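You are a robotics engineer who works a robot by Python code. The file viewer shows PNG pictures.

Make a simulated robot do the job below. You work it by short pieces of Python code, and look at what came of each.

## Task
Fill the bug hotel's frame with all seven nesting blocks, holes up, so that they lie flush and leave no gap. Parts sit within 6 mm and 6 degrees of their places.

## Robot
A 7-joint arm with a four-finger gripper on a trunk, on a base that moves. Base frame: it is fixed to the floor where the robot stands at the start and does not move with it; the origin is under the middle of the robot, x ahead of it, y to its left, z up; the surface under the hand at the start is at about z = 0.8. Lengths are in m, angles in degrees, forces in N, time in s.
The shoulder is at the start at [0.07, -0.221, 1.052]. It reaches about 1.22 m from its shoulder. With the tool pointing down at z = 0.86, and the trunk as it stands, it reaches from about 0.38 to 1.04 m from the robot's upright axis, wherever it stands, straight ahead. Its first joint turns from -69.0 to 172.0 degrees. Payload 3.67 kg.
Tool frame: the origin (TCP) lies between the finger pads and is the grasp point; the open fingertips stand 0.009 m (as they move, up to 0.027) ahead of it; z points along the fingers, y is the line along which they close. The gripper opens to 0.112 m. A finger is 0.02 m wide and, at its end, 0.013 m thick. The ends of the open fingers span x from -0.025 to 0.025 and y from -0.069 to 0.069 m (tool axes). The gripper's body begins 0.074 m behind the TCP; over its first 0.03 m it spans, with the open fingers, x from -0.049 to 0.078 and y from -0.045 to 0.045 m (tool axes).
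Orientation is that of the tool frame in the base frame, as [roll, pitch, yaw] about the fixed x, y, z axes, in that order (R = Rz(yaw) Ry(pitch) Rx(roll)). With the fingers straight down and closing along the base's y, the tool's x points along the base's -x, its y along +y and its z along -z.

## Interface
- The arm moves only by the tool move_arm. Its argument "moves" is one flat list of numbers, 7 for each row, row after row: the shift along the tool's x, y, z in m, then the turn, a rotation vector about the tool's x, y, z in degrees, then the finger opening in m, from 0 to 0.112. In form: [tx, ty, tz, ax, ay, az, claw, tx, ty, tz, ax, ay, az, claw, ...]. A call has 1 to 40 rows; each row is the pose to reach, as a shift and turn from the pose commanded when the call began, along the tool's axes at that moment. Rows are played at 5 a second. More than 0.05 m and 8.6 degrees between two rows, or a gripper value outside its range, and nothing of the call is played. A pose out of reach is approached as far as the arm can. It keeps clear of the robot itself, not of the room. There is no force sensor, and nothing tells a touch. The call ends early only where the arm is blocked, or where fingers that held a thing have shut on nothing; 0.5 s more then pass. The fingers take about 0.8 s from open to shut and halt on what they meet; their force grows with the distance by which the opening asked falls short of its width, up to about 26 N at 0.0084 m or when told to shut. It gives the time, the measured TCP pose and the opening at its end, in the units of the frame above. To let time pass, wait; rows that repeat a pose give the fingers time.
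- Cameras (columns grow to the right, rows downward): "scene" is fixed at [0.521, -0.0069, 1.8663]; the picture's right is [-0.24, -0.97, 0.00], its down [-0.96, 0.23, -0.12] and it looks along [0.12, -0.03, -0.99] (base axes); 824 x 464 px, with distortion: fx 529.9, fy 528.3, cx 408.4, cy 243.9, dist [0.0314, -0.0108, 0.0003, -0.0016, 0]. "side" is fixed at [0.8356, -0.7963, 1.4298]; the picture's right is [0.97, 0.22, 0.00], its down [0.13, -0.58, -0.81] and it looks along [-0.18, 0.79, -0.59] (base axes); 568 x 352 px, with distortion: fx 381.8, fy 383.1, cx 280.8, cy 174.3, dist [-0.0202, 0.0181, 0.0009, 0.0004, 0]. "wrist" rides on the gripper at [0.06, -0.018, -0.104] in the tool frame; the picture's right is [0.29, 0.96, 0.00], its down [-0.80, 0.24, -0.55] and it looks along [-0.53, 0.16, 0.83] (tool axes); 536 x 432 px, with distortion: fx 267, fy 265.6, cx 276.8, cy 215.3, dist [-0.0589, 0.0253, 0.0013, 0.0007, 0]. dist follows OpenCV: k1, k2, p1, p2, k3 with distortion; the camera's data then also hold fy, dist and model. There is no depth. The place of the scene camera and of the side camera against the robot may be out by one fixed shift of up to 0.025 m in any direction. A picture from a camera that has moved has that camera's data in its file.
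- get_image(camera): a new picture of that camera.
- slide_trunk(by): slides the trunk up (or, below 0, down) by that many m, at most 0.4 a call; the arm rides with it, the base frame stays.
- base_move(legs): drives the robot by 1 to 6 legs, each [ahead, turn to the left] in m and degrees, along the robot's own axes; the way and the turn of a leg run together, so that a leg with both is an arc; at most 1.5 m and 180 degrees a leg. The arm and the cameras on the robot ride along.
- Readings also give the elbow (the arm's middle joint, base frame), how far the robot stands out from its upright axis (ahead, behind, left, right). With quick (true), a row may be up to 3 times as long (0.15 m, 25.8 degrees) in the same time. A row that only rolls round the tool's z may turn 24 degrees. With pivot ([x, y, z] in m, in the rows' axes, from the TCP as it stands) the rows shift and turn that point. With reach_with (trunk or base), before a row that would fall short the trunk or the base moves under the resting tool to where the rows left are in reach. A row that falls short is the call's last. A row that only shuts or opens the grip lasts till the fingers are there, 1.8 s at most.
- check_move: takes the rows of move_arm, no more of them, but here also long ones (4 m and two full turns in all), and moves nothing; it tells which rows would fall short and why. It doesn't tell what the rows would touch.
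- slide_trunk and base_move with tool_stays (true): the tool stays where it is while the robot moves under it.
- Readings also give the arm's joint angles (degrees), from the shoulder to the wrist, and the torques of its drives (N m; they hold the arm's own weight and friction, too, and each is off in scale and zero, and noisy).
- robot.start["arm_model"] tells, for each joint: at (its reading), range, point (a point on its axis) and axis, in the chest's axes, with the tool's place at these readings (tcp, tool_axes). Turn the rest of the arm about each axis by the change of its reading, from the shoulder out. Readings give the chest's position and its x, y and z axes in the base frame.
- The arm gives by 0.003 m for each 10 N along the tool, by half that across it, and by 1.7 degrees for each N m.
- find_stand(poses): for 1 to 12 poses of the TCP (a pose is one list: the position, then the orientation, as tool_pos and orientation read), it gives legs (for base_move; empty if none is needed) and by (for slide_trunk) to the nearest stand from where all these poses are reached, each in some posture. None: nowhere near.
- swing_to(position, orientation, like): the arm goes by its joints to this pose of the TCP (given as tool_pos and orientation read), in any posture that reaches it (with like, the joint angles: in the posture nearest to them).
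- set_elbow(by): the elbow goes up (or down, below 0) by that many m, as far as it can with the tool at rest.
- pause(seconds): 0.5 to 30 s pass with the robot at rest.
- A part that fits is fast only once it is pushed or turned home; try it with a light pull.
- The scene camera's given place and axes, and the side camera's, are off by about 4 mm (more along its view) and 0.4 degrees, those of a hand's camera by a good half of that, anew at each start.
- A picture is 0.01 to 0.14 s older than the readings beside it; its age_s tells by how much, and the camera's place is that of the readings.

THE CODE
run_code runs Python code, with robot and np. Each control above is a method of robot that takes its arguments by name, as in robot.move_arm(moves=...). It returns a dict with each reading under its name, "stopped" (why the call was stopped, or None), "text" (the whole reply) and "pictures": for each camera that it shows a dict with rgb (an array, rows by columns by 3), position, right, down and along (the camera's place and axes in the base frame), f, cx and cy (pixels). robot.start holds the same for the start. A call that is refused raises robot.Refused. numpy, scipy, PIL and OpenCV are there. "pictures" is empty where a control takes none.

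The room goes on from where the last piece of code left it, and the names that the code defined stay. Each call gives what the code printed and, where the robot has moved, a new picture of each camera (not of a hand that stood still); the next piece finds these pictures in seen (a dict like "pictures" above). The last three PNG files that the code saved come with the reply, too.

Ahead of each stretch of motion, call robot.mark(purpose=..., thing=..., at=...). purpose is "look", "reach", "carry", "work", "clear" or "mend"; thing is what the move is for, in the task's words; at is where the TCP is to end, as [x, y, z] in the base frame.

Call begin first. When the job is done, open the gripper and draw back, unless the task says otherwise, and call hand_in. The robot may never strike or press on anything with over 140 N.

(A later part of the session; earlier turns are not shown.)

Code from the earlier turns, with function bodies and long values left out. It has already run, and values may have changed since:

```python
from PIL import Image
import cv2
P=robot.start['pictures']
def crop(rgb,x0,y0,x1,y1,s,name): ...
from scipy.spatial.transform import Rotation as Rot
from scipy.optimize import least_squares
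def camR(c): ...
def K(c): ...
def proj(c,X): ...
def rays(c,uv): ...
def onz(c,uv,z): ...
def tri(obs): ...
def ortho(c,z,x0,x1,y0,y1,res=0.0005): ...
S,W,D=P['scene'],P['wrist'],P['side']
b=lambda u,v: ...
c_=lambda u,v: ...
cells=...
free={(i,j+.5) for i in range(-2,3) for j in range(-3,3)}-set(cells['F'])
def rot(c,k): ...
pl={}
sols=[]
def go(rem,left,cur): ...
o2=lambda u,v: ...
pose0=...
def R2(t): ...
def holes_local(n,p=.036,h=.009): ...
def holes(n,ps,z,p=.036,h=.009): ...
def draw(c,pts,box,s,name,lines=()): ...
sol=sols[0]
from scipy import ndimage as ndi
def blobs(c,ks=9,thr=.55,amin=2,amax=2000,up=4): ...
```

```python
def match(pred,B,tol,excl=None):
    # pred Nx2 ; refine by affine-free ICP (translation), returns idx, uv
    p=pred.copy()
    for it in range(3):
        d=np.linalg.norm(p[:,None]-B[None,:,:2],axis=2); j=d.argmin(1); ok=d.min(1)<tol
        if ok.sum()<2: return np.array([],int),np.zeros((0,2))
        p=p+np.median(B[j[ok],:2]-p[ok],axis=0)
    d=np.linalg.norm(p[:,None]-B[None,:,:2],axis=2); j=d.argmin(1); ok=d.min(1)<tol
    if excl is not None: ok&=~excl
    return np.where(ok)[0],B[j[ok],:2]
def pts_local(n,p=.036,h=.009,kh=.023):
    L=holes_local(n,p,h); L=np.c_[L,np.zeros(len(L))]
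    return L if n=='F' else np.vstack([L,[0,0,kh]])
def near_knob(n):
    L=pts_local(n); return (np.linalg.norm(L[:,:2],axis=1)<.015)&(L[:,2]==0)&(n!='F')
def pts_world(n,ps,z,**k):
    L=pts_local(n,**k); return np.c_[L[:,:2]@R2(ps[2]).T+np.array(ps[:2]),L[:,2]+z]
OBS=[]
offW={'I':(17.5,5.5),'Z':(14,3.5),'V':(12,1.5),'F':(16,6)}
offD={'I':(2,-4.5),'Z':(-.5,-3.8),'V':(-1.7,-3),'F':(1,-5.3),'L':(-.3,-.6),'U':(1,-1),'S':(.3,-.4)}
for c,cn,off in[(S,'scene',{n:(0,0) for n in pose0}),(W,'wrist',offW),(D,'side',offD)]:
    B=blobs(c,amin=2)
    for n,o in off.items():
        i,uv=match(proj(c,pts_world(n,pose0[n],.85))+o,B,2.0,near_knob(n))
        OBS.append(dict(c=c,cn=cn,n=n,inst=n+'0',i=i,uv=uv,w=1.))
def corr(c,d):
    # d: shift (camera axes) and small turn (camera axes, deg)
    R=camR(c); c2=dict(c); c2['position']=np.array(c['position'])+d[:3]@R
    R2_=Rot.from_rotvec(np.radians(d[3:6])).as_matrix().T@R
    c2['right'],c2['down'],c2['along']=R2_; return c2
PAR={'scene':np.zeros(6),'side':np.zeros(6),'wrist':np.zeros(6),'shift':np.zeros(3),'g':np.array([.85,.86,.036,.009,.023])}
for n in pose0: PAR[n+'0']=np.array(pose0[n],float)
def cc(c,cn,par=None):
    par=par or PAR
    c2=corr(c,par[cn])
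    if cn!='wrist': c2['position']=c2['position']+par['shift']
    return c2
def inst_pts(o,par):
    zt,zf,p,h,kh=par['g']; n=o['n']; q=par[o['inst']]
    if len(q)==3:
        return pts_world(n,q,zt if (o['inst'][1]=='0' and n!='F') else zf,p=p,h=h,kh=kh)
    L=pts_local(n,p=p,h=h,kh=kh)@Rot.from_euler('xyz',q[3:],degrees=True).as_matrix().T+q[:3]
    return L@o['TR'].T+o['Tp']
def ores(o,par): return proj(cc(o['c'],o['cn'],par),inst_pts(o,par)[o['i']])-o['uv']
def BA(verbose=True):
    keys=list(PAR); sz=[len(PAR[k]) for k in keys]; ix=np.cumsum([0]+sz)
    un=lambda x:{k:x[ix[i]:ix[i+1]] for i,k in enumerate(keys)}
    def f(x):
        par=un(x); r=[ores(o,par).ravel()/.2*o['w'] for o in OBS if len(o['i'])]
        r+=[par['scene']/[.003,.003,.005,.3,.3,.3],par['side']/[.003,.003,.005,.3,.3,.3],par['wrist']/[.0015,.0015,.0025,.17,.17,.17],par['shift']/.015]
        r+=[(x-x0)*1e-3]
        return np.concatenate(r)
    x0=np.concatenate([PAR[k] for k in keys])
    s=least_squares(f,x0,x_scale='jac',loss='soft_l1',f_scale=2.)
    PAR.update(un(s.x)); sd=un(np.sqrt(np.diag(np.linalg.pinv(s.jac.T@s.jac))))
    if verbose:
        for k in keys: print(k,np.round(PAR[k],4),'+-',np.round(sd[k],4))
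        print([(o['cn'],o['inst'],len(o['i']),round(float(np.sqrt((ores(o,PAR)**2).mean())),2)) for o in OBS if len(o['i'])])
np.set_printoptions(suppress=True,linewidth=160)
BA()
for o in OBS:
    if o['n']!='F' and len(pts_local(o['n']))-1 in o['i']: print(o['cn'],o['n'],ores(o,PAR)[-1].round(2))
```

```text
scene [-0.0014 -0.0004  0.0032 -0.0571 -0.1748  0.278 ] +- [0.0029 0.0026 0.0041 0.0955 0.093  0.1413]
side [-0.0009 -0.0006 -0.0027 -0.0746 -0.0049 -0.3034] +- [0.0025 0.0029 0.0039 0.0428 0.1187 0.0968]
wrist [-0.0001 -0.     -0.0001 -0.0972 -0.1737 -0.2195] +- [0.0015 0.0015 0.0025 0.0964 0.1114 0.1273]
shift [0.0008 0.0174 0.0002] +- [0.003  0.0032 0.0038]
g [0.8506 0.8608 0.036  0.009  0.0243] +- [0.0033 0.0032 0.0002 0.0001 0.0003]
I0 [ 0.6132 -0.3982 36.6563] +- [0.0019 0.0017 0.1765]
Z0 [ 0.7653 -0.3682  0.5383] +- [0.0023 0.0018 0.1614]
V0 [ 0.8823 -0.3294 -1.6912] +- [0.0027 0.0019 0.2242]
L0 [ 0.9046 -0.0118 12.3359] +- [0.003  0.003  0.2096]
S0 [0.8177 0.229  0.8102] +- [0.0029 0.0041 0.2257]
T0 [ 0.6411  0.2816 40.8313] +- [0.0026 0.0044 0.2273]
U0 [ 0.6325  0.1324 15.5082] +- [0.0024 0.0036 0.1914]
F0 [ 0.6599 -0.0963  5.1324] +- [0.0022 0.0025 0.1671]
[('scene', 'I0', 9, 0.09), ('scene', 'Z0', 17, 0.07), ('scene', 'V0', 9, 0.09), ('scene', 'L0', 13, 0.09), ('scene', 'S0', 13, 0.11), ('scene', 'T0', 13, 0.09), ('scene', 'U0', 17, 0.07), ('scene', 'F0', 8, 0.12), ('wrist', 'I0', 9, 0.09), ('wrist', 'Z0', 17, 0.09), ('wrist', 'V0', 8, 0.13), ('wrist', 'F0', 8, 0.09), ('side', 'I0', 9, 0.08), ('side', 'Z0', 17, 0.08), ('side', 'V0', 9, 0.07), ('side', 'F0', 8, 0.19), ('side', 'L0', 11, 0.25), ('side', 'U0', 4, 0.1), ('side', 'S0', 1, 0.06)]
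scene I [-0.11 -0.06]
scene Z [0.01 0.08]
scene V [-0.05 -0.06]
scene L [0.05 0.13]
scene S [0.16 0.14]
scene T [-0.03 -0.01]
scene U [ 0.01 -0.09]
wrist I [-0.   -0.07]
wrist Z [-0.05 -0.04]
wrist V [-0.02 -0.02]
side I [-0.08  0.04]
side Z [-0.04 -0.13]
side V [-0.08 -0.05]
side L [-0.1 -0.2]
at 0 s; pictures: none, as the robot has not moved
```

```python
Sc,Wc,Dc=cc(S,'scene'),cc(W,'wrist'),cc(D,'side')
def local_ortho(c,ps,z,hx,hy,res=.0002):
    xs=np.arange(hx,-hx-1e-9,-res); ys=np.arange(hy,-hy-1e-9,-res)
    XX,YY=np.meshgrid(xs,ys,indexing='ij')
    Q=np.c_[XX.ravel(),YY.ravel()]@R2(ps[2]).T+ps[:2]
    uv=proj(c,np.c_[Q,np.full(XX.size,z)]).astype(np.float32)
    return cv2.remap(c['rgb'],uv[:,0].reshape(XX.shape),uv[:,1].reshape(XX.shape),cv2.INTER_CUBIC)
zt,zf=PAR['g'][:2]
a=local_ortho(Wc,PAR['I0'],zt,.03,.07,.0001); a2=local_ortho(Wc,PAR['I0'],zt+.0243,.03,.07,.0001)
Image.fromarray(np.vstack([a,a2])).save('a.png')
Image.fromarray(local_ortho(Sc,PAR['F0'],zf,.12,.14)).save('b.png')
Image.fromarray(local_ortho(Wc,PAR['F0'],zf,.12,.14)).save('c.png')
w_=lambda u,v:((u+.5)/5-.5+220,(v+.5)/5-.5+50)
print('frame outer near right',tri([(Sc,b(746,821)),(Dc,c_(236,620)),(Wc,w_(908,232))]))
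print('frame outer far right',tri([(Sc,b(601,418)),(Wc,w_(664,818))]))
print('frame outer near left',tri([(Sc,b(265,987)),(Dc,c_(358,306))]))
print('roof tip',tri([(Sc,b(310,312)),(Dc,c_(937,482))]))
print('roof right',tri([(Sc,b(646,399)),(Dc,c_(708,682))]))
print('Z bottom',tri([(Wc,w_(146,458)),(Dc,c_(441,1177))]))
print('wall', onz(Sc,[(175,148),(400,71),(590,8)],.8))
```

```text
frame outer near right (array([ 0.56686026, -0.22586678,  0.85836087]), [array([-0.2, -0.4]), array([-0.3,  0.1]), array([ 0.3, -0.2])])
frame outer far right (array([ 0.77169524, -0.2084516 ,  0.86395274]), [array([-0. ,  0.3]), array([-0.2,  0.2])])
frame outer near left (array([0.54461517, 0.01515643, 0.85886589]), [array([-0.1, -0.2]), array([-0.1,  0. ])])
roof tip (array([ 0.85445778, -0.0835026 ,  0.87601053]), [array([-0.2, -0.4]), array([-0.4,  0.1])])
roof right (array([ 0.77359684, -0.22987261,  0.87356201]), [array([0., 0.]), array([ 0., -0.])])
Z bottom (array([ 0.71475456, -0.42208622,  0.80487609]), [array([-0.4, -0.8]), array([ 0.8, -0.5])])
wall [[ 0.95515571  0.40208481  0.8       ]
 [ 1.00682371 -0.08585176  0.8       ]
 [ 1.04427543 -0.50933249  0.8       ]]
at 0 s; pictures: a.png, b.png, c.png
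```

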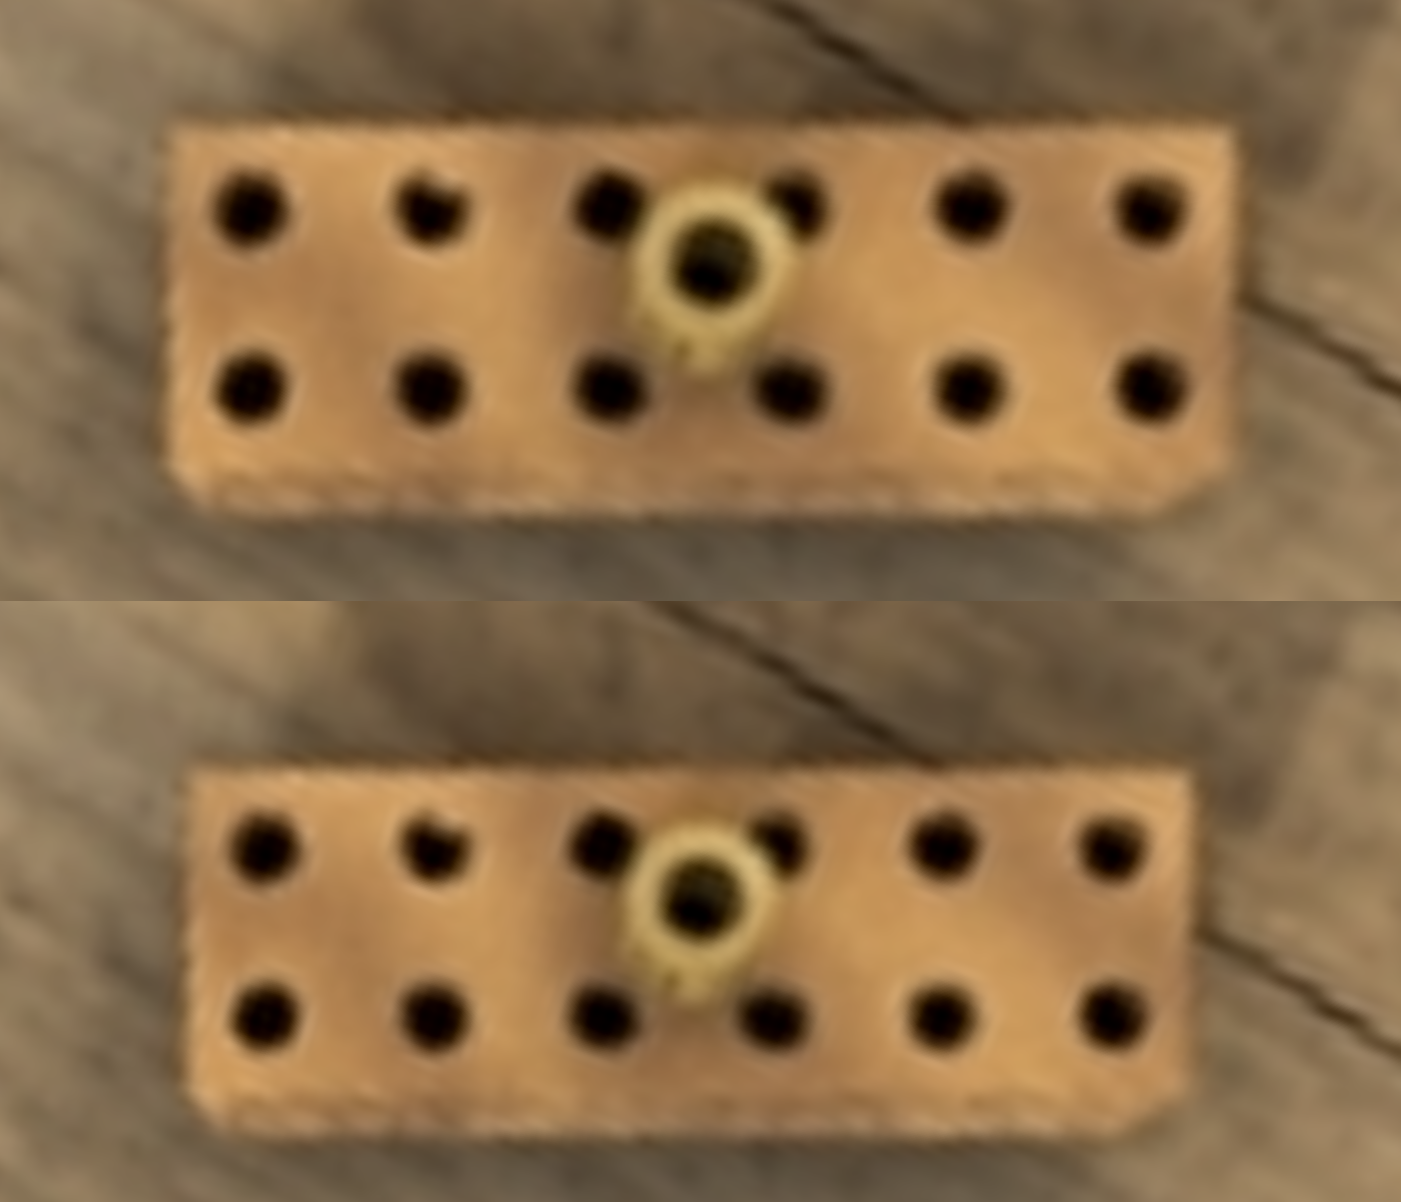

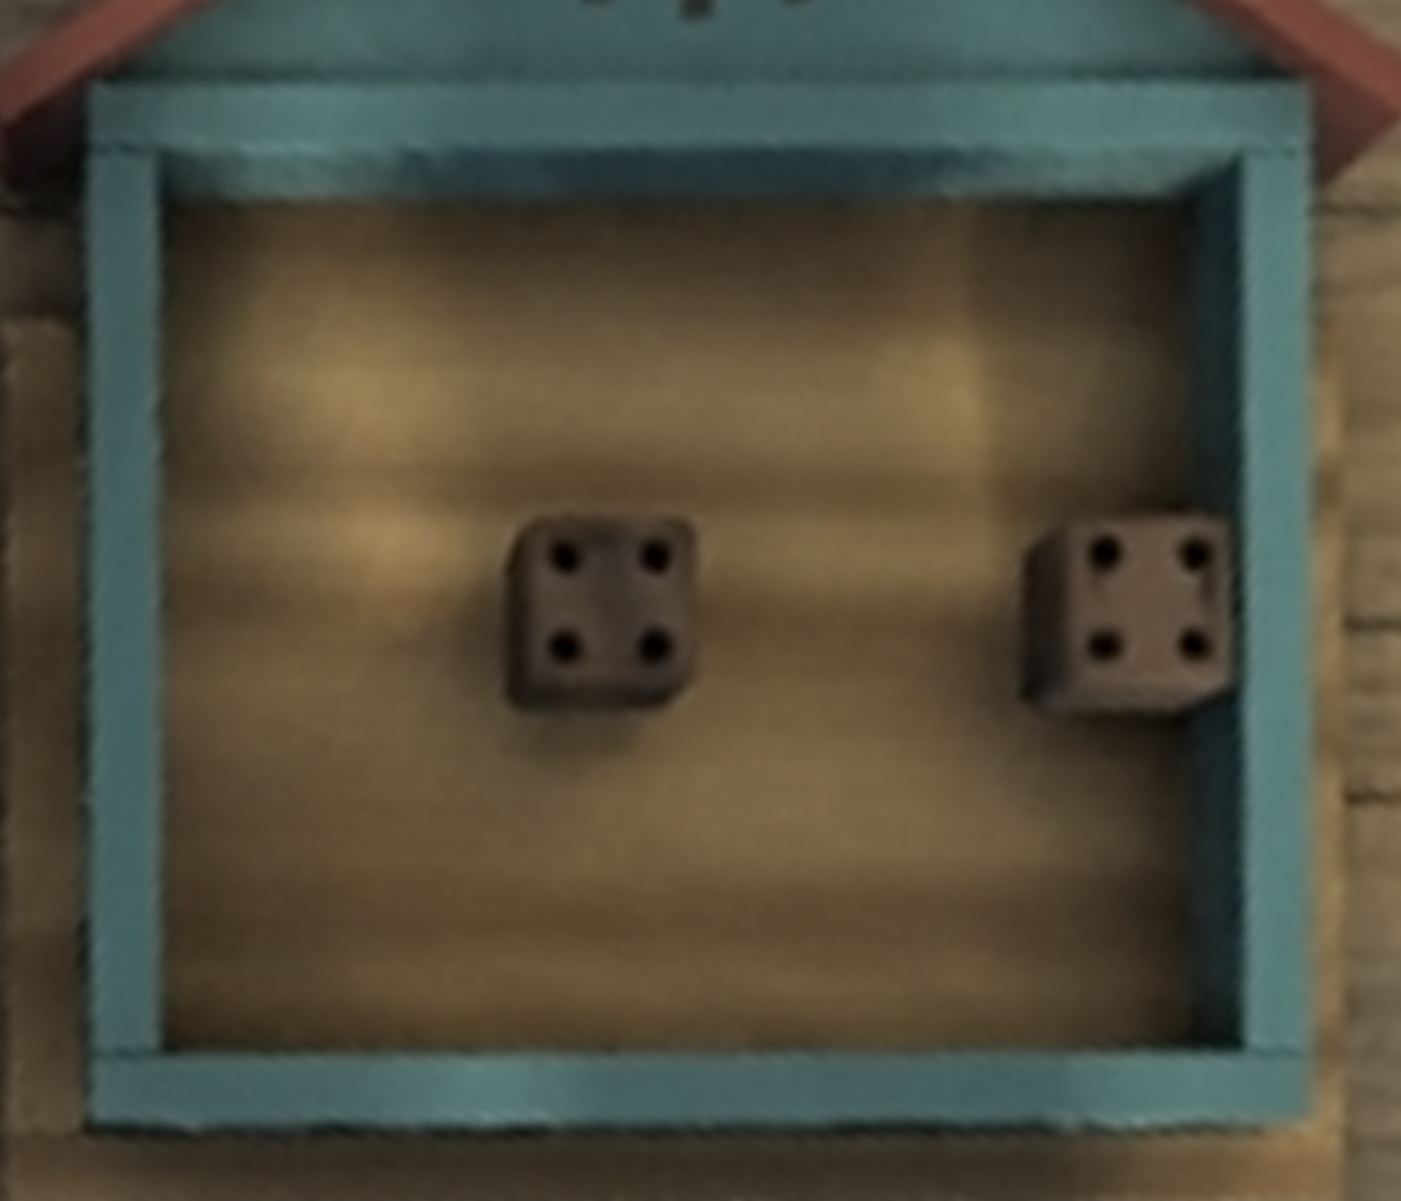

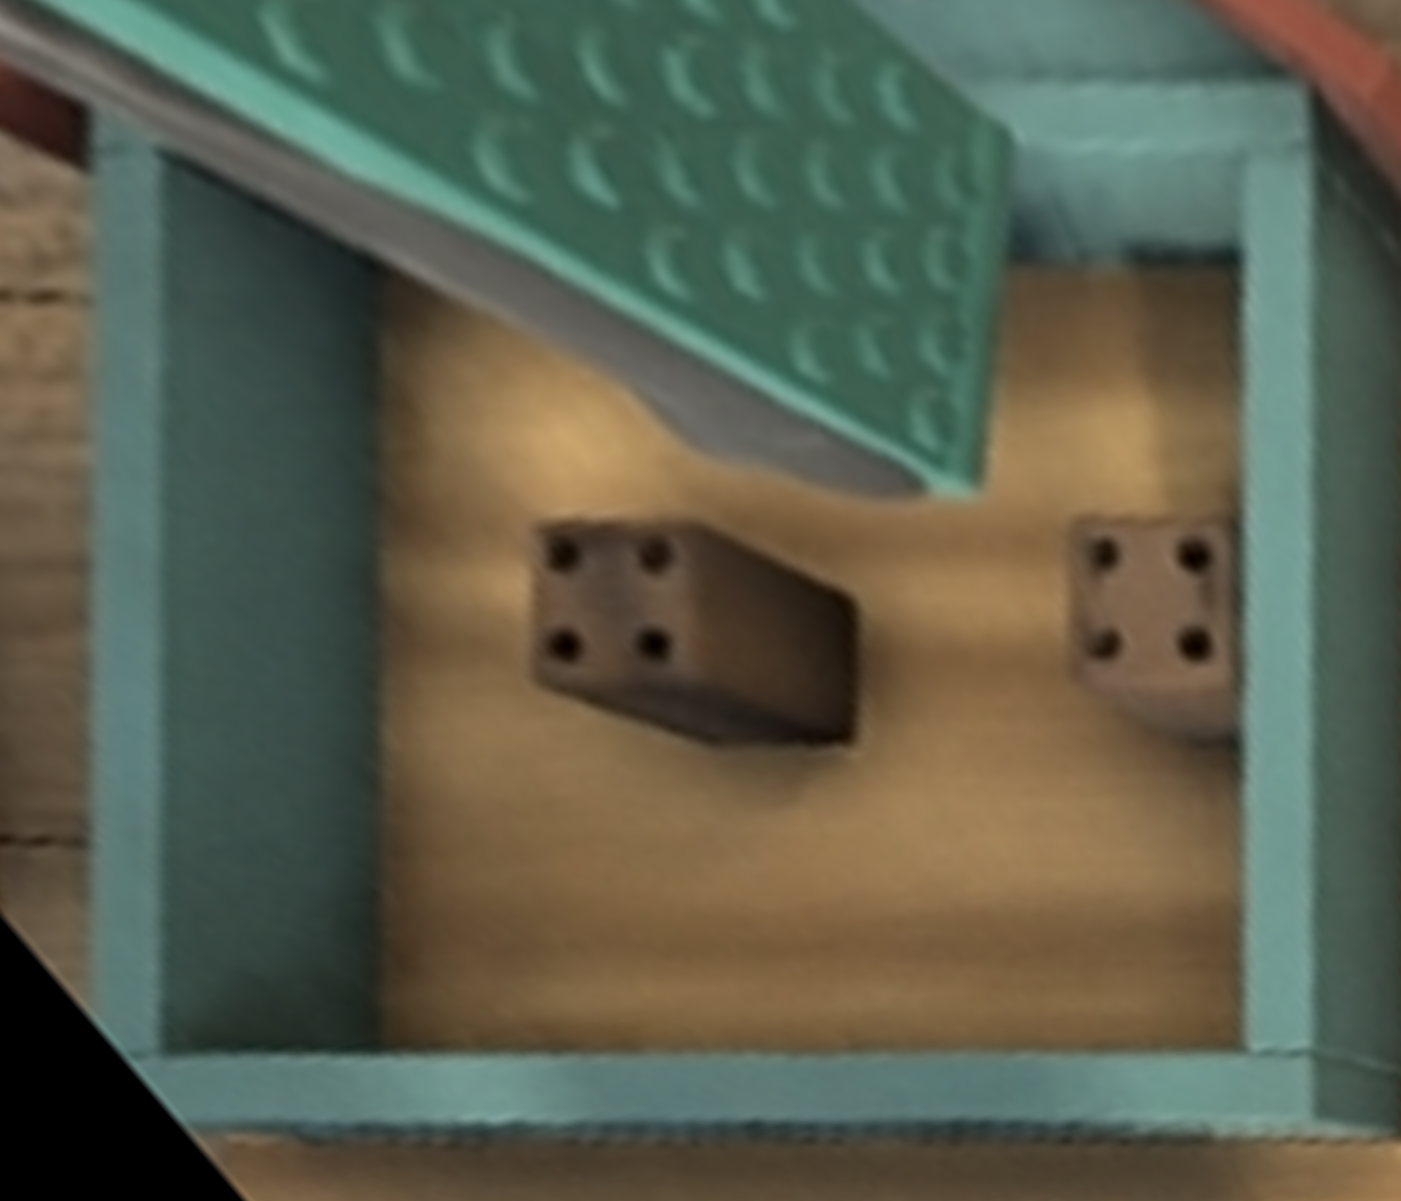

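```python
r0=robot.start
def TRof(r): return Rot.from_euler('xyz',r['orientation'],degrees=True).as_matrix()
def intool(c,r):
    R=TRof(r); c2=dict(c); c2['position']=(np.array(c['position'])-r['tool_pos'])@R
    for k in('right','down','along'): c2[k]=np.array(c[k])@R
    return c2
Wt=intool(W,r0); print({k:Wt[k] for k in('position','right','down','along')}, r0['orientation'],r0['tool_pos'])
def ony(c,uv,y):
    d=rays(c,uv); p=np.array(c['position']); return p+d*((y-p[1])/d[:,1])[:,None]
print(ony(Wt,[w_(925,660),w_(822,825),w_(1035,1160),w_(1210,965),w_(775,905),w_(690,1040)],.056))
crop(W['rgb'],0,80,200,330,5,'a.png')
crop(D['rgb'],60,0,260,200,5,'b.png')
crop(S['rgb'],620,40,824,260,5,'c.png')
def Rpsi(psi): return Rot.from_euler('xyz',[180,0,180+psi],degrees=True).as_matrix()
CMD={'p':np.array(r0['tool_pos'],float),'R':Rpsi(0),'g':.112}
def row(p,R,g): return list((np.array(p)-CMD['p'])@CMD['R'])+list(Rot.from_matrix(CMD['R'].T@R).as_rotvec(degrees=True))+[g]
def target(n):
    k,a,b_,_=sol[n]; F=PAR['F0']; xy=F[:2]+R2(F[2])@np.array([a,b_])*PAR['g'][2]
    return np.array([*xy,F[2]+90*k])
plan={'I':(20,-31.5),'Z':(0,4.6),'S':(0,4.3),'T':(-75,144.3),'L':(12,-97.2),'U':(-80,169.6),'V':(85,-173.2)}
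for n,(a,d) in plan.items():
    p=PAR[n+'0'];t=target(n)
    m=row([*p[:2],.96],Rpsi(a),.04)+row([*p[:2],.88],Rpsi(a),.04)+row([*p[:2],.98],Rpsi(a),.04)+row([*t[:2],.98],Rpsi(a+d),.04)+row([*t[:2],.89],Rpsi(a+d),.04)
    print(n,t.round(4),robot.check_move(moves=[float(x) for x in m])['text'])
```

```text
{'position': array([ 0.0605    , -0.01848079, -0.1035679 ]), 'right': array([ 0.2876    ,  0.95779802, -0.00197168]), 'down': array([-0.7972    ,  0.2382322 , -0.55471664]), 'along': array([-0.5308    ,  0.16105239,  0.83202018])} [-179.9, 0.0, 180.0] [0.6164, -0.3969, 1.1658]
[[ 0.02433937  0.056       0.00948751]
 [ 0.00449612  0.056       0.00960953]
 [ 0.00535338  0.056      -0.03664857]
 [ 0.02508627  0.056      -0.0369242 ]
 [-0.00591178  0.056       0.00915898]
 [-0.02616165  0.056       0.0091716 ]]
I [ 0.5898 -0.1207  5.1324] every row is in reach
Z [ 0.6289 -0.1533  5.1324] every row is in reach
S [ 0.7022 -0.1648  5.1324] every row is in reach
T [  0.7332  -0.1078 185.1324] every row is in reach
L [  0.616   -0.01   275.1324] every row is in reach
U [  0.6551  -0.0426 185.1324] every row is in reach
V [  0.7235  -0.0003 185.1324] every row is in reach
at 0 s; pictures: scene, wrist, side, a.png, b.png, c.png
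```

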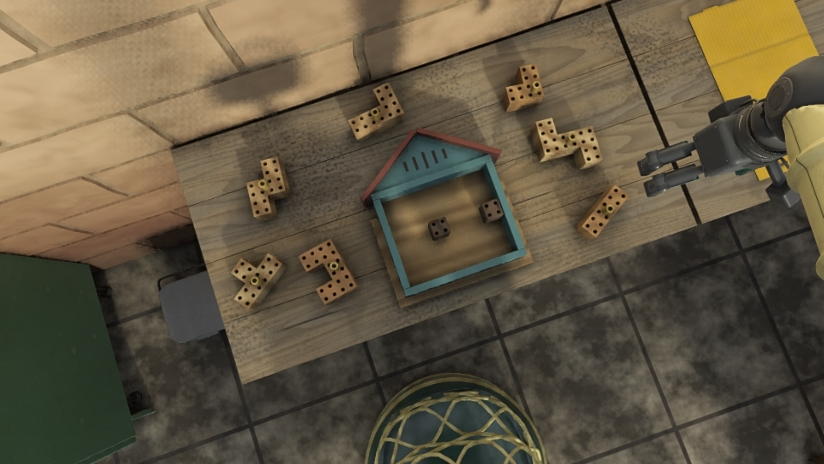

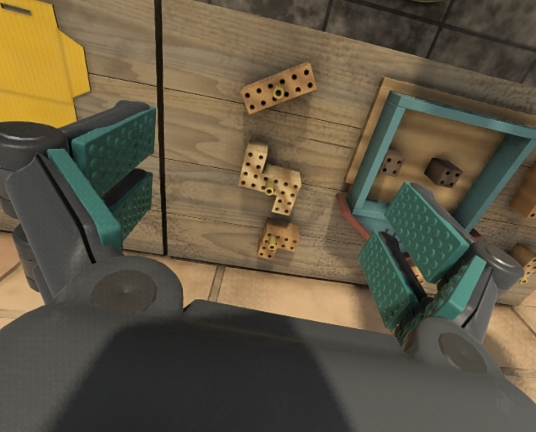

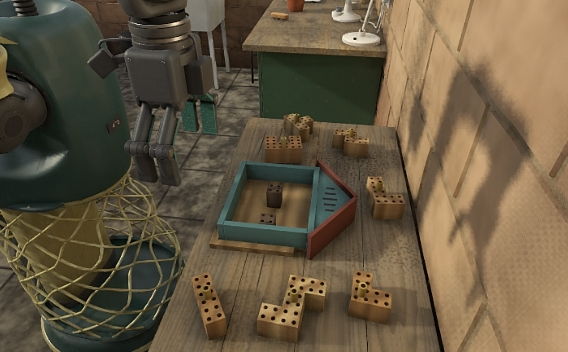

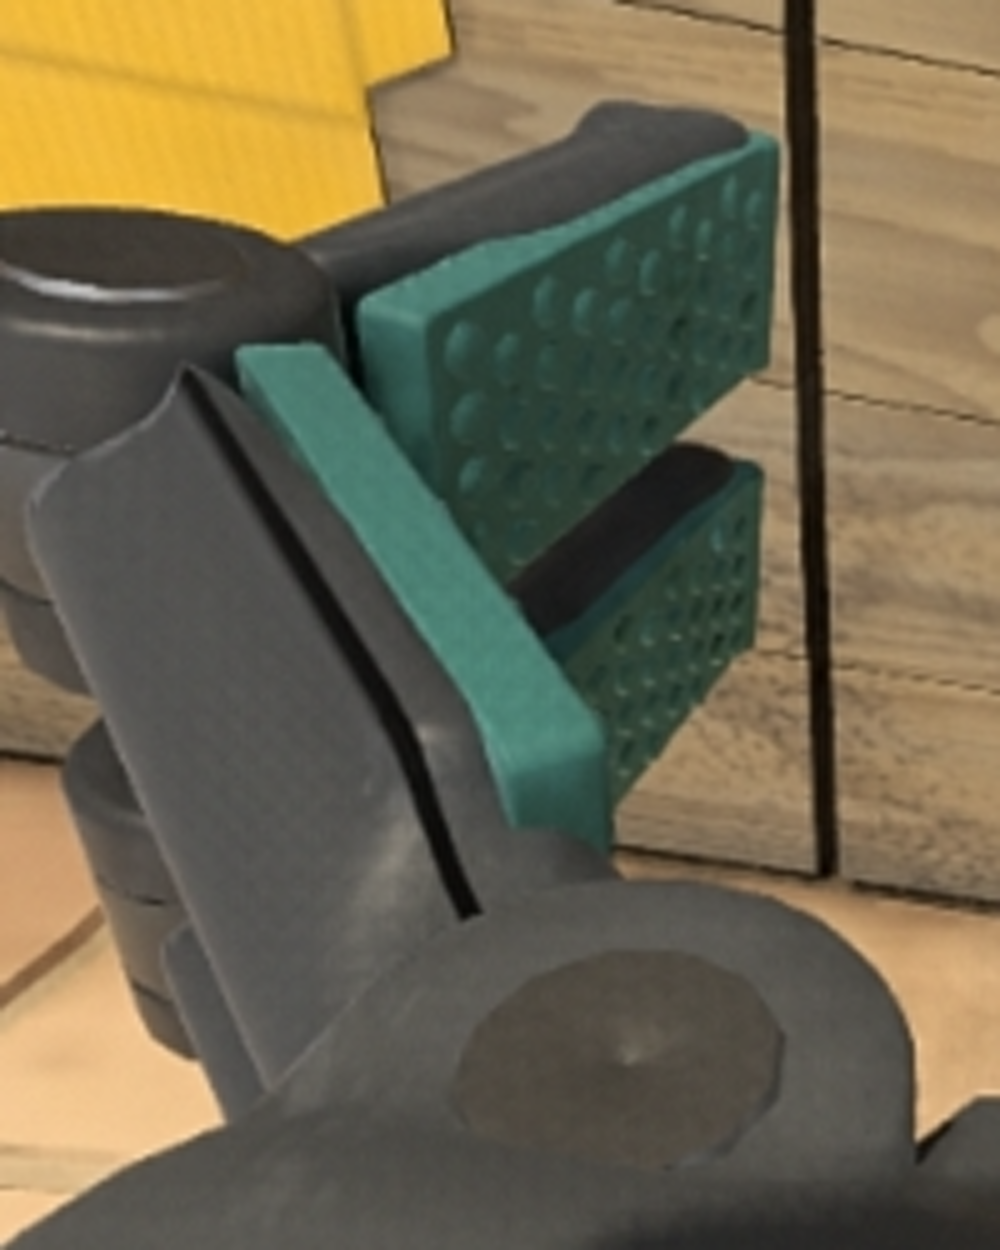

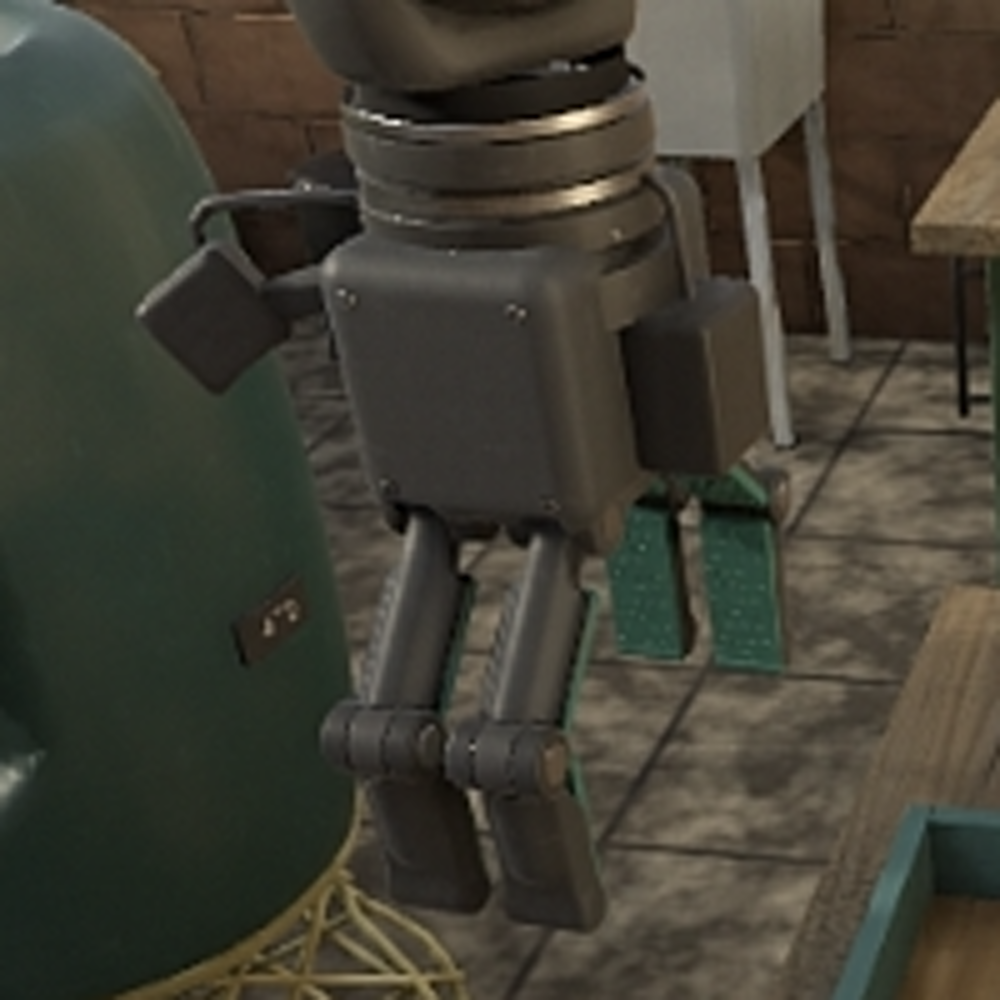

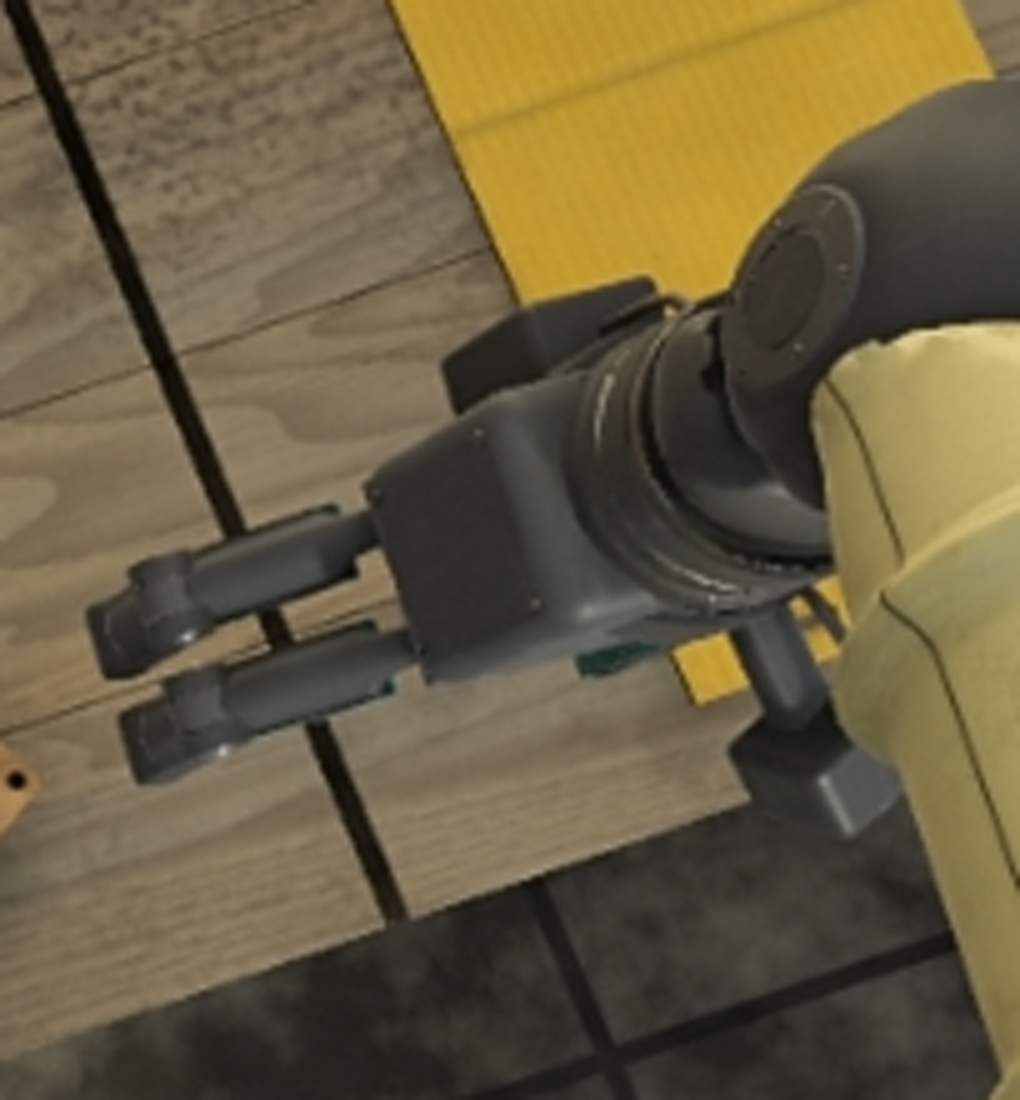

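```python
CMD['psi']=0.
LOG=[]
def play(poses):
    m=[]
    for p,psi,g in poses: m+=row(p,Rpsi(psi) if np.isscalar(psi) else psi,g)
    r=robot.move_arm(moves=[float(x) for x in m])
    p,psi,g=poses[-1]
    CMD.update(p=np.array(p,float),R=Rpsi(psi) if np.isscalar(psi) else psi,g=g)
    CMD['psi']=psi if np.isscalar(psi) else float(np.degrees(np.arctan2(-psi[1,0],-psi[0,0])))
    e=Rot.from_matrix(TRof(r)@CMD['R'].T).as_rotvec(degrees=True)
    print('t',r['clock'],'stopped',r['stopped'],'pos',r['tool_pos'],'err mm',((np.array(r['tool_pos'])-p)*1e3).round(1),'rot err',e.round(2),'gap',r['finger_gap'],'\n  q',r['joint angles'],'tau',r['joint torques'],'chest',r['chest position'])
    LOG.append((dict(CMD),r)); return r
def sm(u): u=np.clip(u,0,1); return u*u*(3-2*u)
def resample(Pp,psi,g,v=.042,w=8.2,acc=.33):
    ds=np.maximum(np.linalg.norm(np.diff(Pp,axis=0),axis=1)/v,np.abs(np.diff(psi))/w)
    s=np.r_[0,np.cumsum(ds)]; n=1
    while True:
        k=np.arange(n); st=np.minimum(1,np.minimum((k+1)*acc,(n-k)*acc*.8))
        if st.sum()>=s[-1]: break
        n+=1
    t=np.cumsum(st)/st.sum()*s[-1]
    return [(np.array([np.interp(a,s,Pp[:,i]) for i in range(3)]),float(np.interp(a,s,psi)),float(np.interp(a,s,g))) for a in t]
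def line(p1,psi1,g1,frm=None,**k):
    p0,psi0,g0=frm or (CMD['p'],CMD['psi'],CMD['g']); u=np.linspace(0,1,50)
    return resample(np.array(p0)+u[:,None]*(np.array(p1)-p0),psi0+u*(psi1-psi0),g0+u*(g1-g0),**k)
p=PAR['I0']
robot.mark(purpose='reach',thing='straight nesting block',at=[float(p[0]),float(p[1]),.881])
path=line([p[0],p[1],.917],20,.036); print(len(path))
r=play(path); print(r['pictures'].keys())
```

```text
9
t 2.3 stopped None pos [0.6146, -0.3991, 0.915] err mm [ 1.4 -0.9 -2. ] rot err [0.06 0.13 0.3 ] gap 0.0357 
  q [155.8, 9.7, -15.1, 118.0, -4.0, -36.3, -34.8] tau [32.7, -11.65, 0.8, -10.88, 0.25, 0.13, -0.07] chest [0.0002, -0.0011, 1.0522]
dict_keys([])
at 2 s; pictures: scene, wrist, side
```

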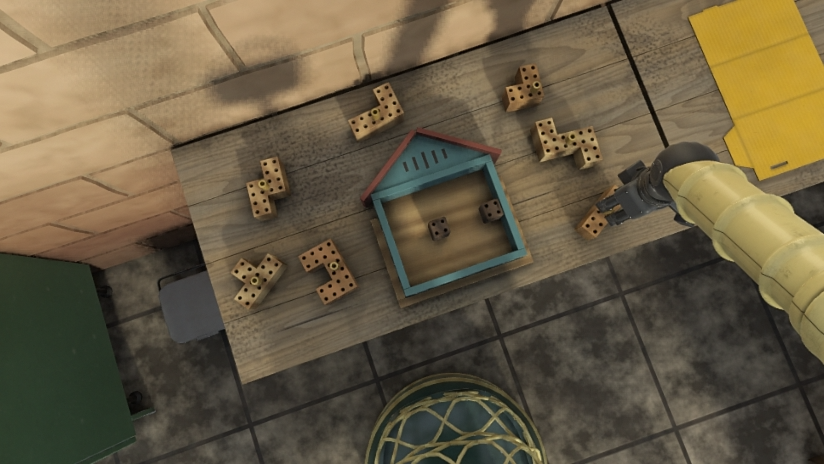

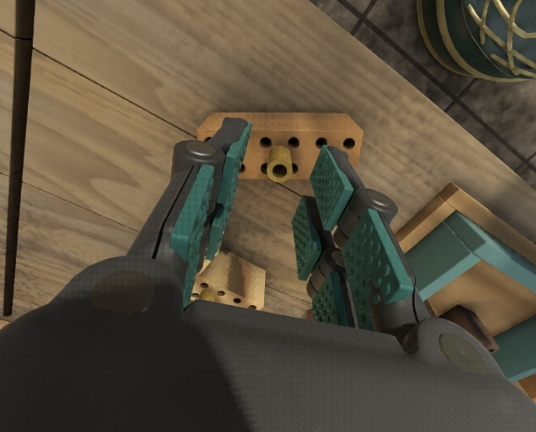

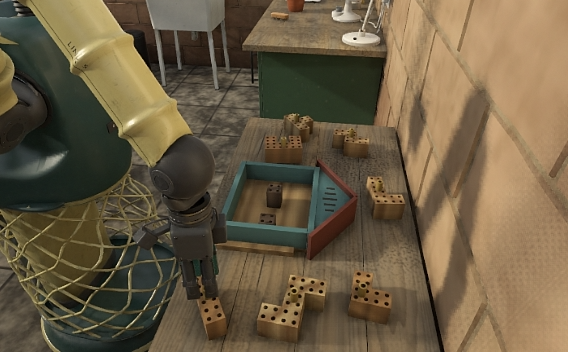

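```python
r=robot.get_image(camera='wrist'); print(r.keys()); print(r['text'])
W1=r['pictures']['wrist']; print(W1['position'],seen['wrist']['position'])
c=cc(W1,'wrist')
B=blobs(W1,ks=21,thr=.5,amin=8)
draw(W1,np.vstack([proj(c,pts_world(n,PAR[n+'0'],zt,kh=.0243)) for n in 'IZ']),(160,90,420,330),5,'a.png',lines=[[p[:2]-[.5,0],p[:2]+[.5,0]] for p in B])
```

```text
dict_keys(['stopped', 'text', 'taken', 'pictures'])
taken
[ 0.5634 -0.4375  1.0204] [ 0.5634 -0.4375  1.0204]
at 2 s; pictures: a.png
```

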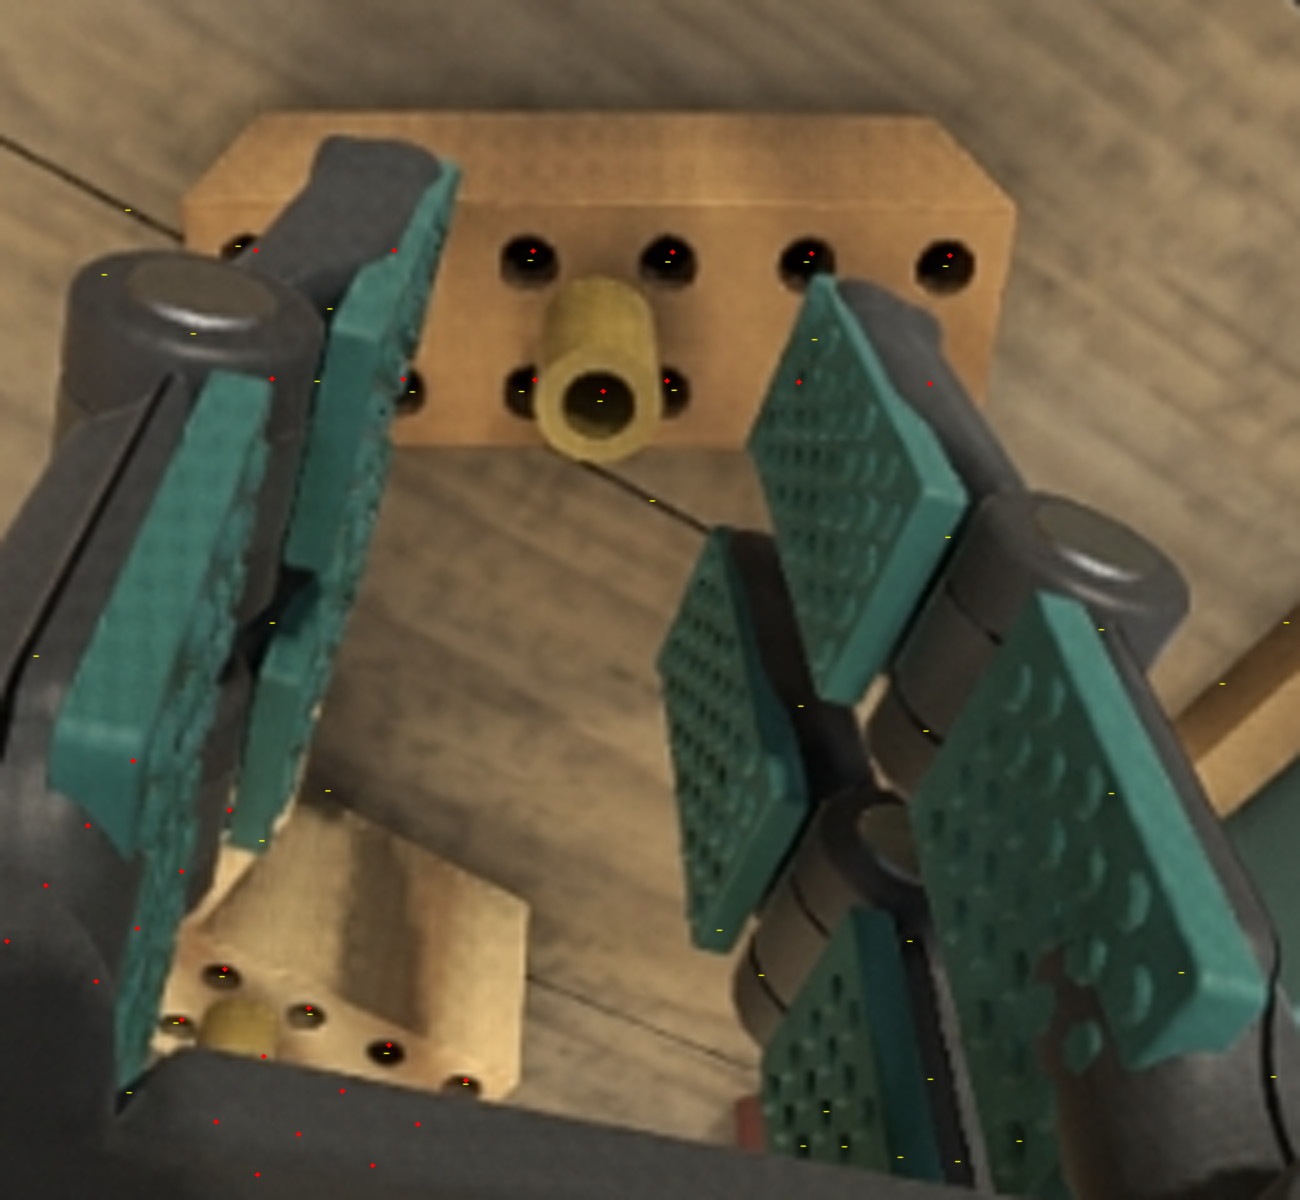

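```python
MR=camR(Wt); Mp=Wt['position']
def toolpose(c):
    TR=camR(c).T@MR; return np.array(c['position'])-TR@Mp,TR
def grab(cam,n=3):
    ps=[robot.get_image(camera=cam)['pictures'][cam] for _ in range(n)]
    c=dict(ps[-1]); c['rgb']=np.mean([p['rgb'] for p in ps],axis=0).round().astype(np.uint8); return c
def rimfit(c,X,r0_,g=None,search=.002):
    if g is None: g=c['rgb'][...,0].astype(np.float32)
    X=np.array(X,float); an=np.linspace(0,2*np.pi,40,endpoint=False); dirs=np.c_[np.cos(an),np.sin(an),0*an]
    H,Wd=g.shape
    if (X-c['position'])@c['along']<.03: return None
    for it,se in enumerate((search,.0013,.0011)):
        rr=np.arange(r0_-se,r0_+se,.0001)
        Q=X+dirs[:,None]*rr[None,:,None]; uv=proj(c,Q.reshape(-1,3))
        if uv.min()<1 or uv[:,0].max()>Wd-2 or uv[:,1].max()>H-2: return None
        I=ndi.map_coordinates(g,[uv[:,1],uv[:,0]],order=3,prefilter=False).reshape(len(an),-1)
        G=np.gradient(I,axis=1); j=G.argmax(1); E=dirs[:,:2]*rr[j][:,None]; st=G.max(1)
        ok=(j>0)&(j<len(rr)-1)&(st>.3*np.percentile(st,80))
        if ok.sum()<16: return None
        s=least_squares(lambda q:np.r_[(np.linalg.norm(E[ok]*1e3-q[:2],axis=1)-q[2]),(q[2]-r0_*1e3)*1.],[0,0,r0_*1e3],loss='cauchy',f_scale=.2)
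        X[:2]+=s.x[:2]*1e-3
    inl=(np.abs(s.fun[:-1])<.3).sum()/len(an)
    return proj(c,X)[0],s.x[2],inl,float(np.median(I[:,0])/max(1,np.median(I[:,-1])))
def detect(c0,cn,n,inst,minin=.8,show=False,pic=None,search=.002,skip=()):
    o=dict(c=c0,cn=cn,n=n,inst=inst,w=1.,pic=pic)
    if cn=='wrist': o['Tp'],o['TR']=toolpose(c0)
    elif pic: o['Tp'],o['TR']=toolpose(PICS[pic])
    c=ocam(o,PAR); X=inst_pts(o,PAR); ii=[];uv=[]
    g=ndi.spline_filter(ndi.gaussian_filter(c0['rgb'][...,0].astype(np.float32),.5))
    for i,x in enumerate(X):
        knob=(n!='F' and i==len(X)-1); r_=.0042 if knob else .00375
        if i in skip: continue
        f=rimfit(c,x,r_,g,search)
        if f is None: continue
        if show: print(i,(f[0]-proj(c,x)[0]).round(1),np.round(f[1:],2))
        if f[2]>=minin and abs(f[1]-r_*1e3)<.45 and f[3]<.6: ii.append(i);uv.append(f[0])
    o['i']=np.array(ii,int);o['uv']=np.array(uv).reshape(-1,2); return o
PICS={}
def addpic(name,c): PICS[name]=c; PAR['@'+name]=np.zeros(6)
def picT(o,par):
    # reading noise of this picture: shift and turn about the TCP
    d=par['@'+o['pic']] if o.get('pic') else np.zeros(6)
    return d[:3],Rot.from_rotvec(np.radians(d[3:])).as_matrix()
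def ocam(o,par):
    c=cc(o['c'],o['cn'],par)
    if o['cn']=='wrist' and o.get('pic'):
        t,R=picT(o,par); c['position']=o['Tp']+t+R@(c['position']-o['Tp'])
        for k in('right','down','along'): c[k]=R@c[k]
    return c
def inst_pts(o,par):
    zt,zf,p,h,kh=par['g']; n=o['n']; q=par[o['inst']]
    if len(q)==3: return pts_world(n,q,zt if (o['inst'][1]=='0' and n!='F') else zf,p=p,h=h,kh=kh)
    # held: q = offset (in upright tool axes), tilt x,y and yaw
    L=pts_local(n,p=p,h=h,kh=kh)@Rot.from_euler('zyx',q[5:2:-1],degrees=True).as_matrix().T+q[:3]
    t,R=picT(o,par)
    return L@(R@o['TR']@Rpsi(0).T).T+o['Tp']+t
def ores(o,par): return proj(ocam(o,par),inst_pts(o,par)[o['i']])-o['uv']
def priors(par,keys):
    r=[]
    for k in keys:
        q=par[k]
        if k in('scene','side'): r.append(q/[.003,.003,.005,.3,.3,.3])
        elif k=='wrist': r.append(q/[.0015,.0015,.0025,.17,.17,.17])
        elif k=='shift': r.append(q/.015)
        elif k[0]=='@': r.append(q/[.0004,.0004,.0004,.06,.06,.06])
        elif k[1:2]=='h' and len(q)==6: r.append(q[[0,1,3,4]]/[.0004,.0006,.7,.7])
    return r
def BA(keys=None,obs=None,verbose=True):
    keys=keys or list(PAR); obs=[o for o in (obs or OBS) if len(o['i'])]
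    ix=np.cumsum([0]+[len(PAR[k]) for k in keys])
    un=lambda x:{k:x[ix[i]:ix[i+1]] for i,k in enumerate(keys)}
    x0=np.concatenate([PAR[k] for k in keys]); cache={}
    def f(x):
        par={**PAR,**un(x)}; r=[]
        for j,o in enumerate(obs):
            key=(j,b''.join(par[k].tobytes() for k in [o['cn'],'shift','g',o['inst']]+(['@'+o['pic']] if o.get('pic') else [])))
            if key not in cache: cache[key]=ores(o,par).ravel()/.2*o['w']
            r.append(cache[key])
        return np.concatenate(r+priors(par,keys)+[(x-x0)*1e-3])
    s=least_squares(f,x0,x_scale='jac',loss='soft_l1',f_scale=2.,max_nfev=25)
    PAR.update(un(s.x)); sd=un(np.sqrt(np.diag(np.linalg.inv(s.jac.T@s.jac))))
    if verbose:
        for k in keys:
            if verbose is True or k in verbose: print(k,np.round(PAR[k],4),'+-',np.round(sd[k],4))
        print([(o['cn'][:2],o['inst'],len(o['i']),round(float(np.sqrt((ores(o,PAR)**2).mean())),2)) for o in obs[-8:]])
addpic('w0',W)
for o in OBS:
    if o['cn']=='wrist': o['pic']='w0'; o['Tp'],o['TR']=toolpose(W)
W1=grab('wrist'); addpic('w1',W1)
Tp,TR=toolpose(W1); print(Tp,CMD['p'],Rot.from_matrix(TR@CMD['R'].T).as_rotvec(degrees=True))
for n in 'IZ': OBS.append(detect(W1,'wrist',n,n+'0',show=True,pic='w1'))
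BA()
f_=lambda u,v:((u+.5)/5-.5+160,(v+.5)/5-.5+90)
Wtc=corr(Wt,PAR['wrist'])
print(ony(Wtc,[f_(815,277),f_(747,443),f_(714,530),f_(656,665)],.0179),ony(Wtc,[f_(461,165)],-.0179))
```

```text
[ 0.61376054 -0.39930197  0.91680064] [ 0.61324739 -0.39817819  0.917     ] [-0.04068884  0.00497231  0.2420512 ]
1 [-0.   0.6] [3.63 0.28 1.02]
2 [-2.4  1.5] [3.89 0.28 0.84]
3 [-1.2  2.4] [3.89 0.48 0.75]
4 [-1.   2.6] [3.75 0.95 0.22]
5 [-0.9  2.5] [3.72 0.82 0.24]
6 [-0.4  2.7] [4.06 0.57 0.45]
7 [-1.1  2.6] [3.94 0.52 0.71]
8 [-0.9  2.6] [3.73 0.82 0.2 ]
9 [-0.9  2.5] [3.78 1.   0.17]
11 [-1.1 -0.4] [4.03 0.32 0.92]
12 [-1.   2.9] [4.34 1.   0.18]
0 [-0.7  1.7] [3.68 0.95 0.41]
1 [-0.6  1.8] [3.72 0.9  0.49]
4 [-0.7  1.6] [3.74 1.   0.3 ]
5 [-0.8  1.6] [3.96 0.68 0.44]
7 [1.1 0.7] [3.84 0.42 0.98]
8 [0.1 0.8] [4.61 0.32 1.02]
11 [-0.  -0.1] [4.51 0.38 1.  ]
12 [0.9 1. ] [3.61 0.32 0.99]
14 [-1.6  0.4] [3.93 0.32 1.  ]
15 [-0.3 -0.1] [3.45 0.28 1.03]
16 [-1.2  0. ] [3.72 0.28 0.98]
18 [-0.9  0.1] [4.02 0.38 1.03]
20 [ 0.2 -0.2] [4.15 0.25 1.02]
scene [-0.0008 -0.0007  0.0044 -0.0521 -0.1745  0.2696] +- [0.0026 0.0025 0.0033 0.0944 0.0912 0.1389]
side [-0.0009 -0.0013 -0.0016 -0.0779 -0.0086 -0.3112] +- [0.0025 0.0027 0.0033 0.0423 0.1173 0.095 ]
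wrist [ 0.0012  0.0002  0.0004 -0.1675 -0.1211 -0.1987] +- [0.0013 0.0013 0.0021 0.0849 0.1074 0.128 ]
shift [0.0013 0.019  0.0002] +- [0.0027 0.003  0.0038]
g [0.8518 0.8619 0.0359 0.009  0.0243] +- [0.0023 0.0023 0.0001 0.     0.0002]
I0 [ 0.614  -0.3964 36.6684] +- [0.0014 0.0014 0.1672]
Z0 [ 0.7657 -0.3664  0.5386] +- [0.0015 0.0014 0.1593]
V0 [ 0.8824 -0.3277 -1.6828] +- [0.0017 0.0016 0.2227]
L0 [ 0.9046 -0.0109 12.3462] +- [0.002  0.0019 0.2081]
S0 [0.8179 0.2294 0.8204] +- [0.0023 0.0023 0.2244]
T0 [ 0.6416  0.2818 40.8405] +- [0.0022 0.0024 0.2259]
U0 [ 0.6331  0.133  15.5167] +- [0.002  0.002  0.1897]
F0 [ 0.6604 -0.0953  5.1385] +- [0.0016 0.0016 0.1654]
@w0 [ 0.0003  0.      0.0001 -0.0225 -0.0275 -0.0003] +- [0.0004 0.0004 0.0004 0.0576 0.0564 0.0483]
@w1 [-0.0003 -0.0001 -0.0001  0.0008  0.0024  0.0083] +- [0.0004 0.0004 0.0004 0.0584 0.055  0.0488]
[('si', 'Z0', 17, 0.08), ('si', 'V0', 9, 0.07), ('si', 'F0', 8, 0.19), ('si', 'L0', 11, 0.25), ('si', 'U0', 4, 0.1), ('si', 'S0', 1, 0.06), ('wr', 'I0', 5, 0.02), ('wr', 'Z0', 3, 0.04)]
[[ 0.0237413   0.0179      0.02865399]
 [ 0.0040795   0.0179      0.02877655]
 [-0.00677926  0.0179      0.02776014]
 [-0.0272545   0.0179      0.02892293]] [[ 0.04847968 -0.0179     -0.05974532]]
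at 2 s; pictures: none, as the robot has not moved
```

```python
CMD['p']=CMD['p']+[.0005,-.0008,-.0003]
p=PAR['I0']; G=np.array([p[0]+.0003,p[1],.882])
r=play(line(G,20,.036,v=.025)+[(G,20.,0.)])
```

```text
t 4.2 stopped None pos [0.6157, -0.3959, 0.8815] err mm [ 1.4  0.5 -0.5] rot err [0.15 0.16 0.2 ] gap 0.0111 
  q [152.4, 9.7, -14.8, 118.6, -2.7, -32.3, -35.5] tau [34.08, -11.28, 1.72, -9.76, 0.2, 0.2, -0.24] chest [0.0002, -0.001, 1.0526]
at 4 s; pictures: scene, wrist, side
```

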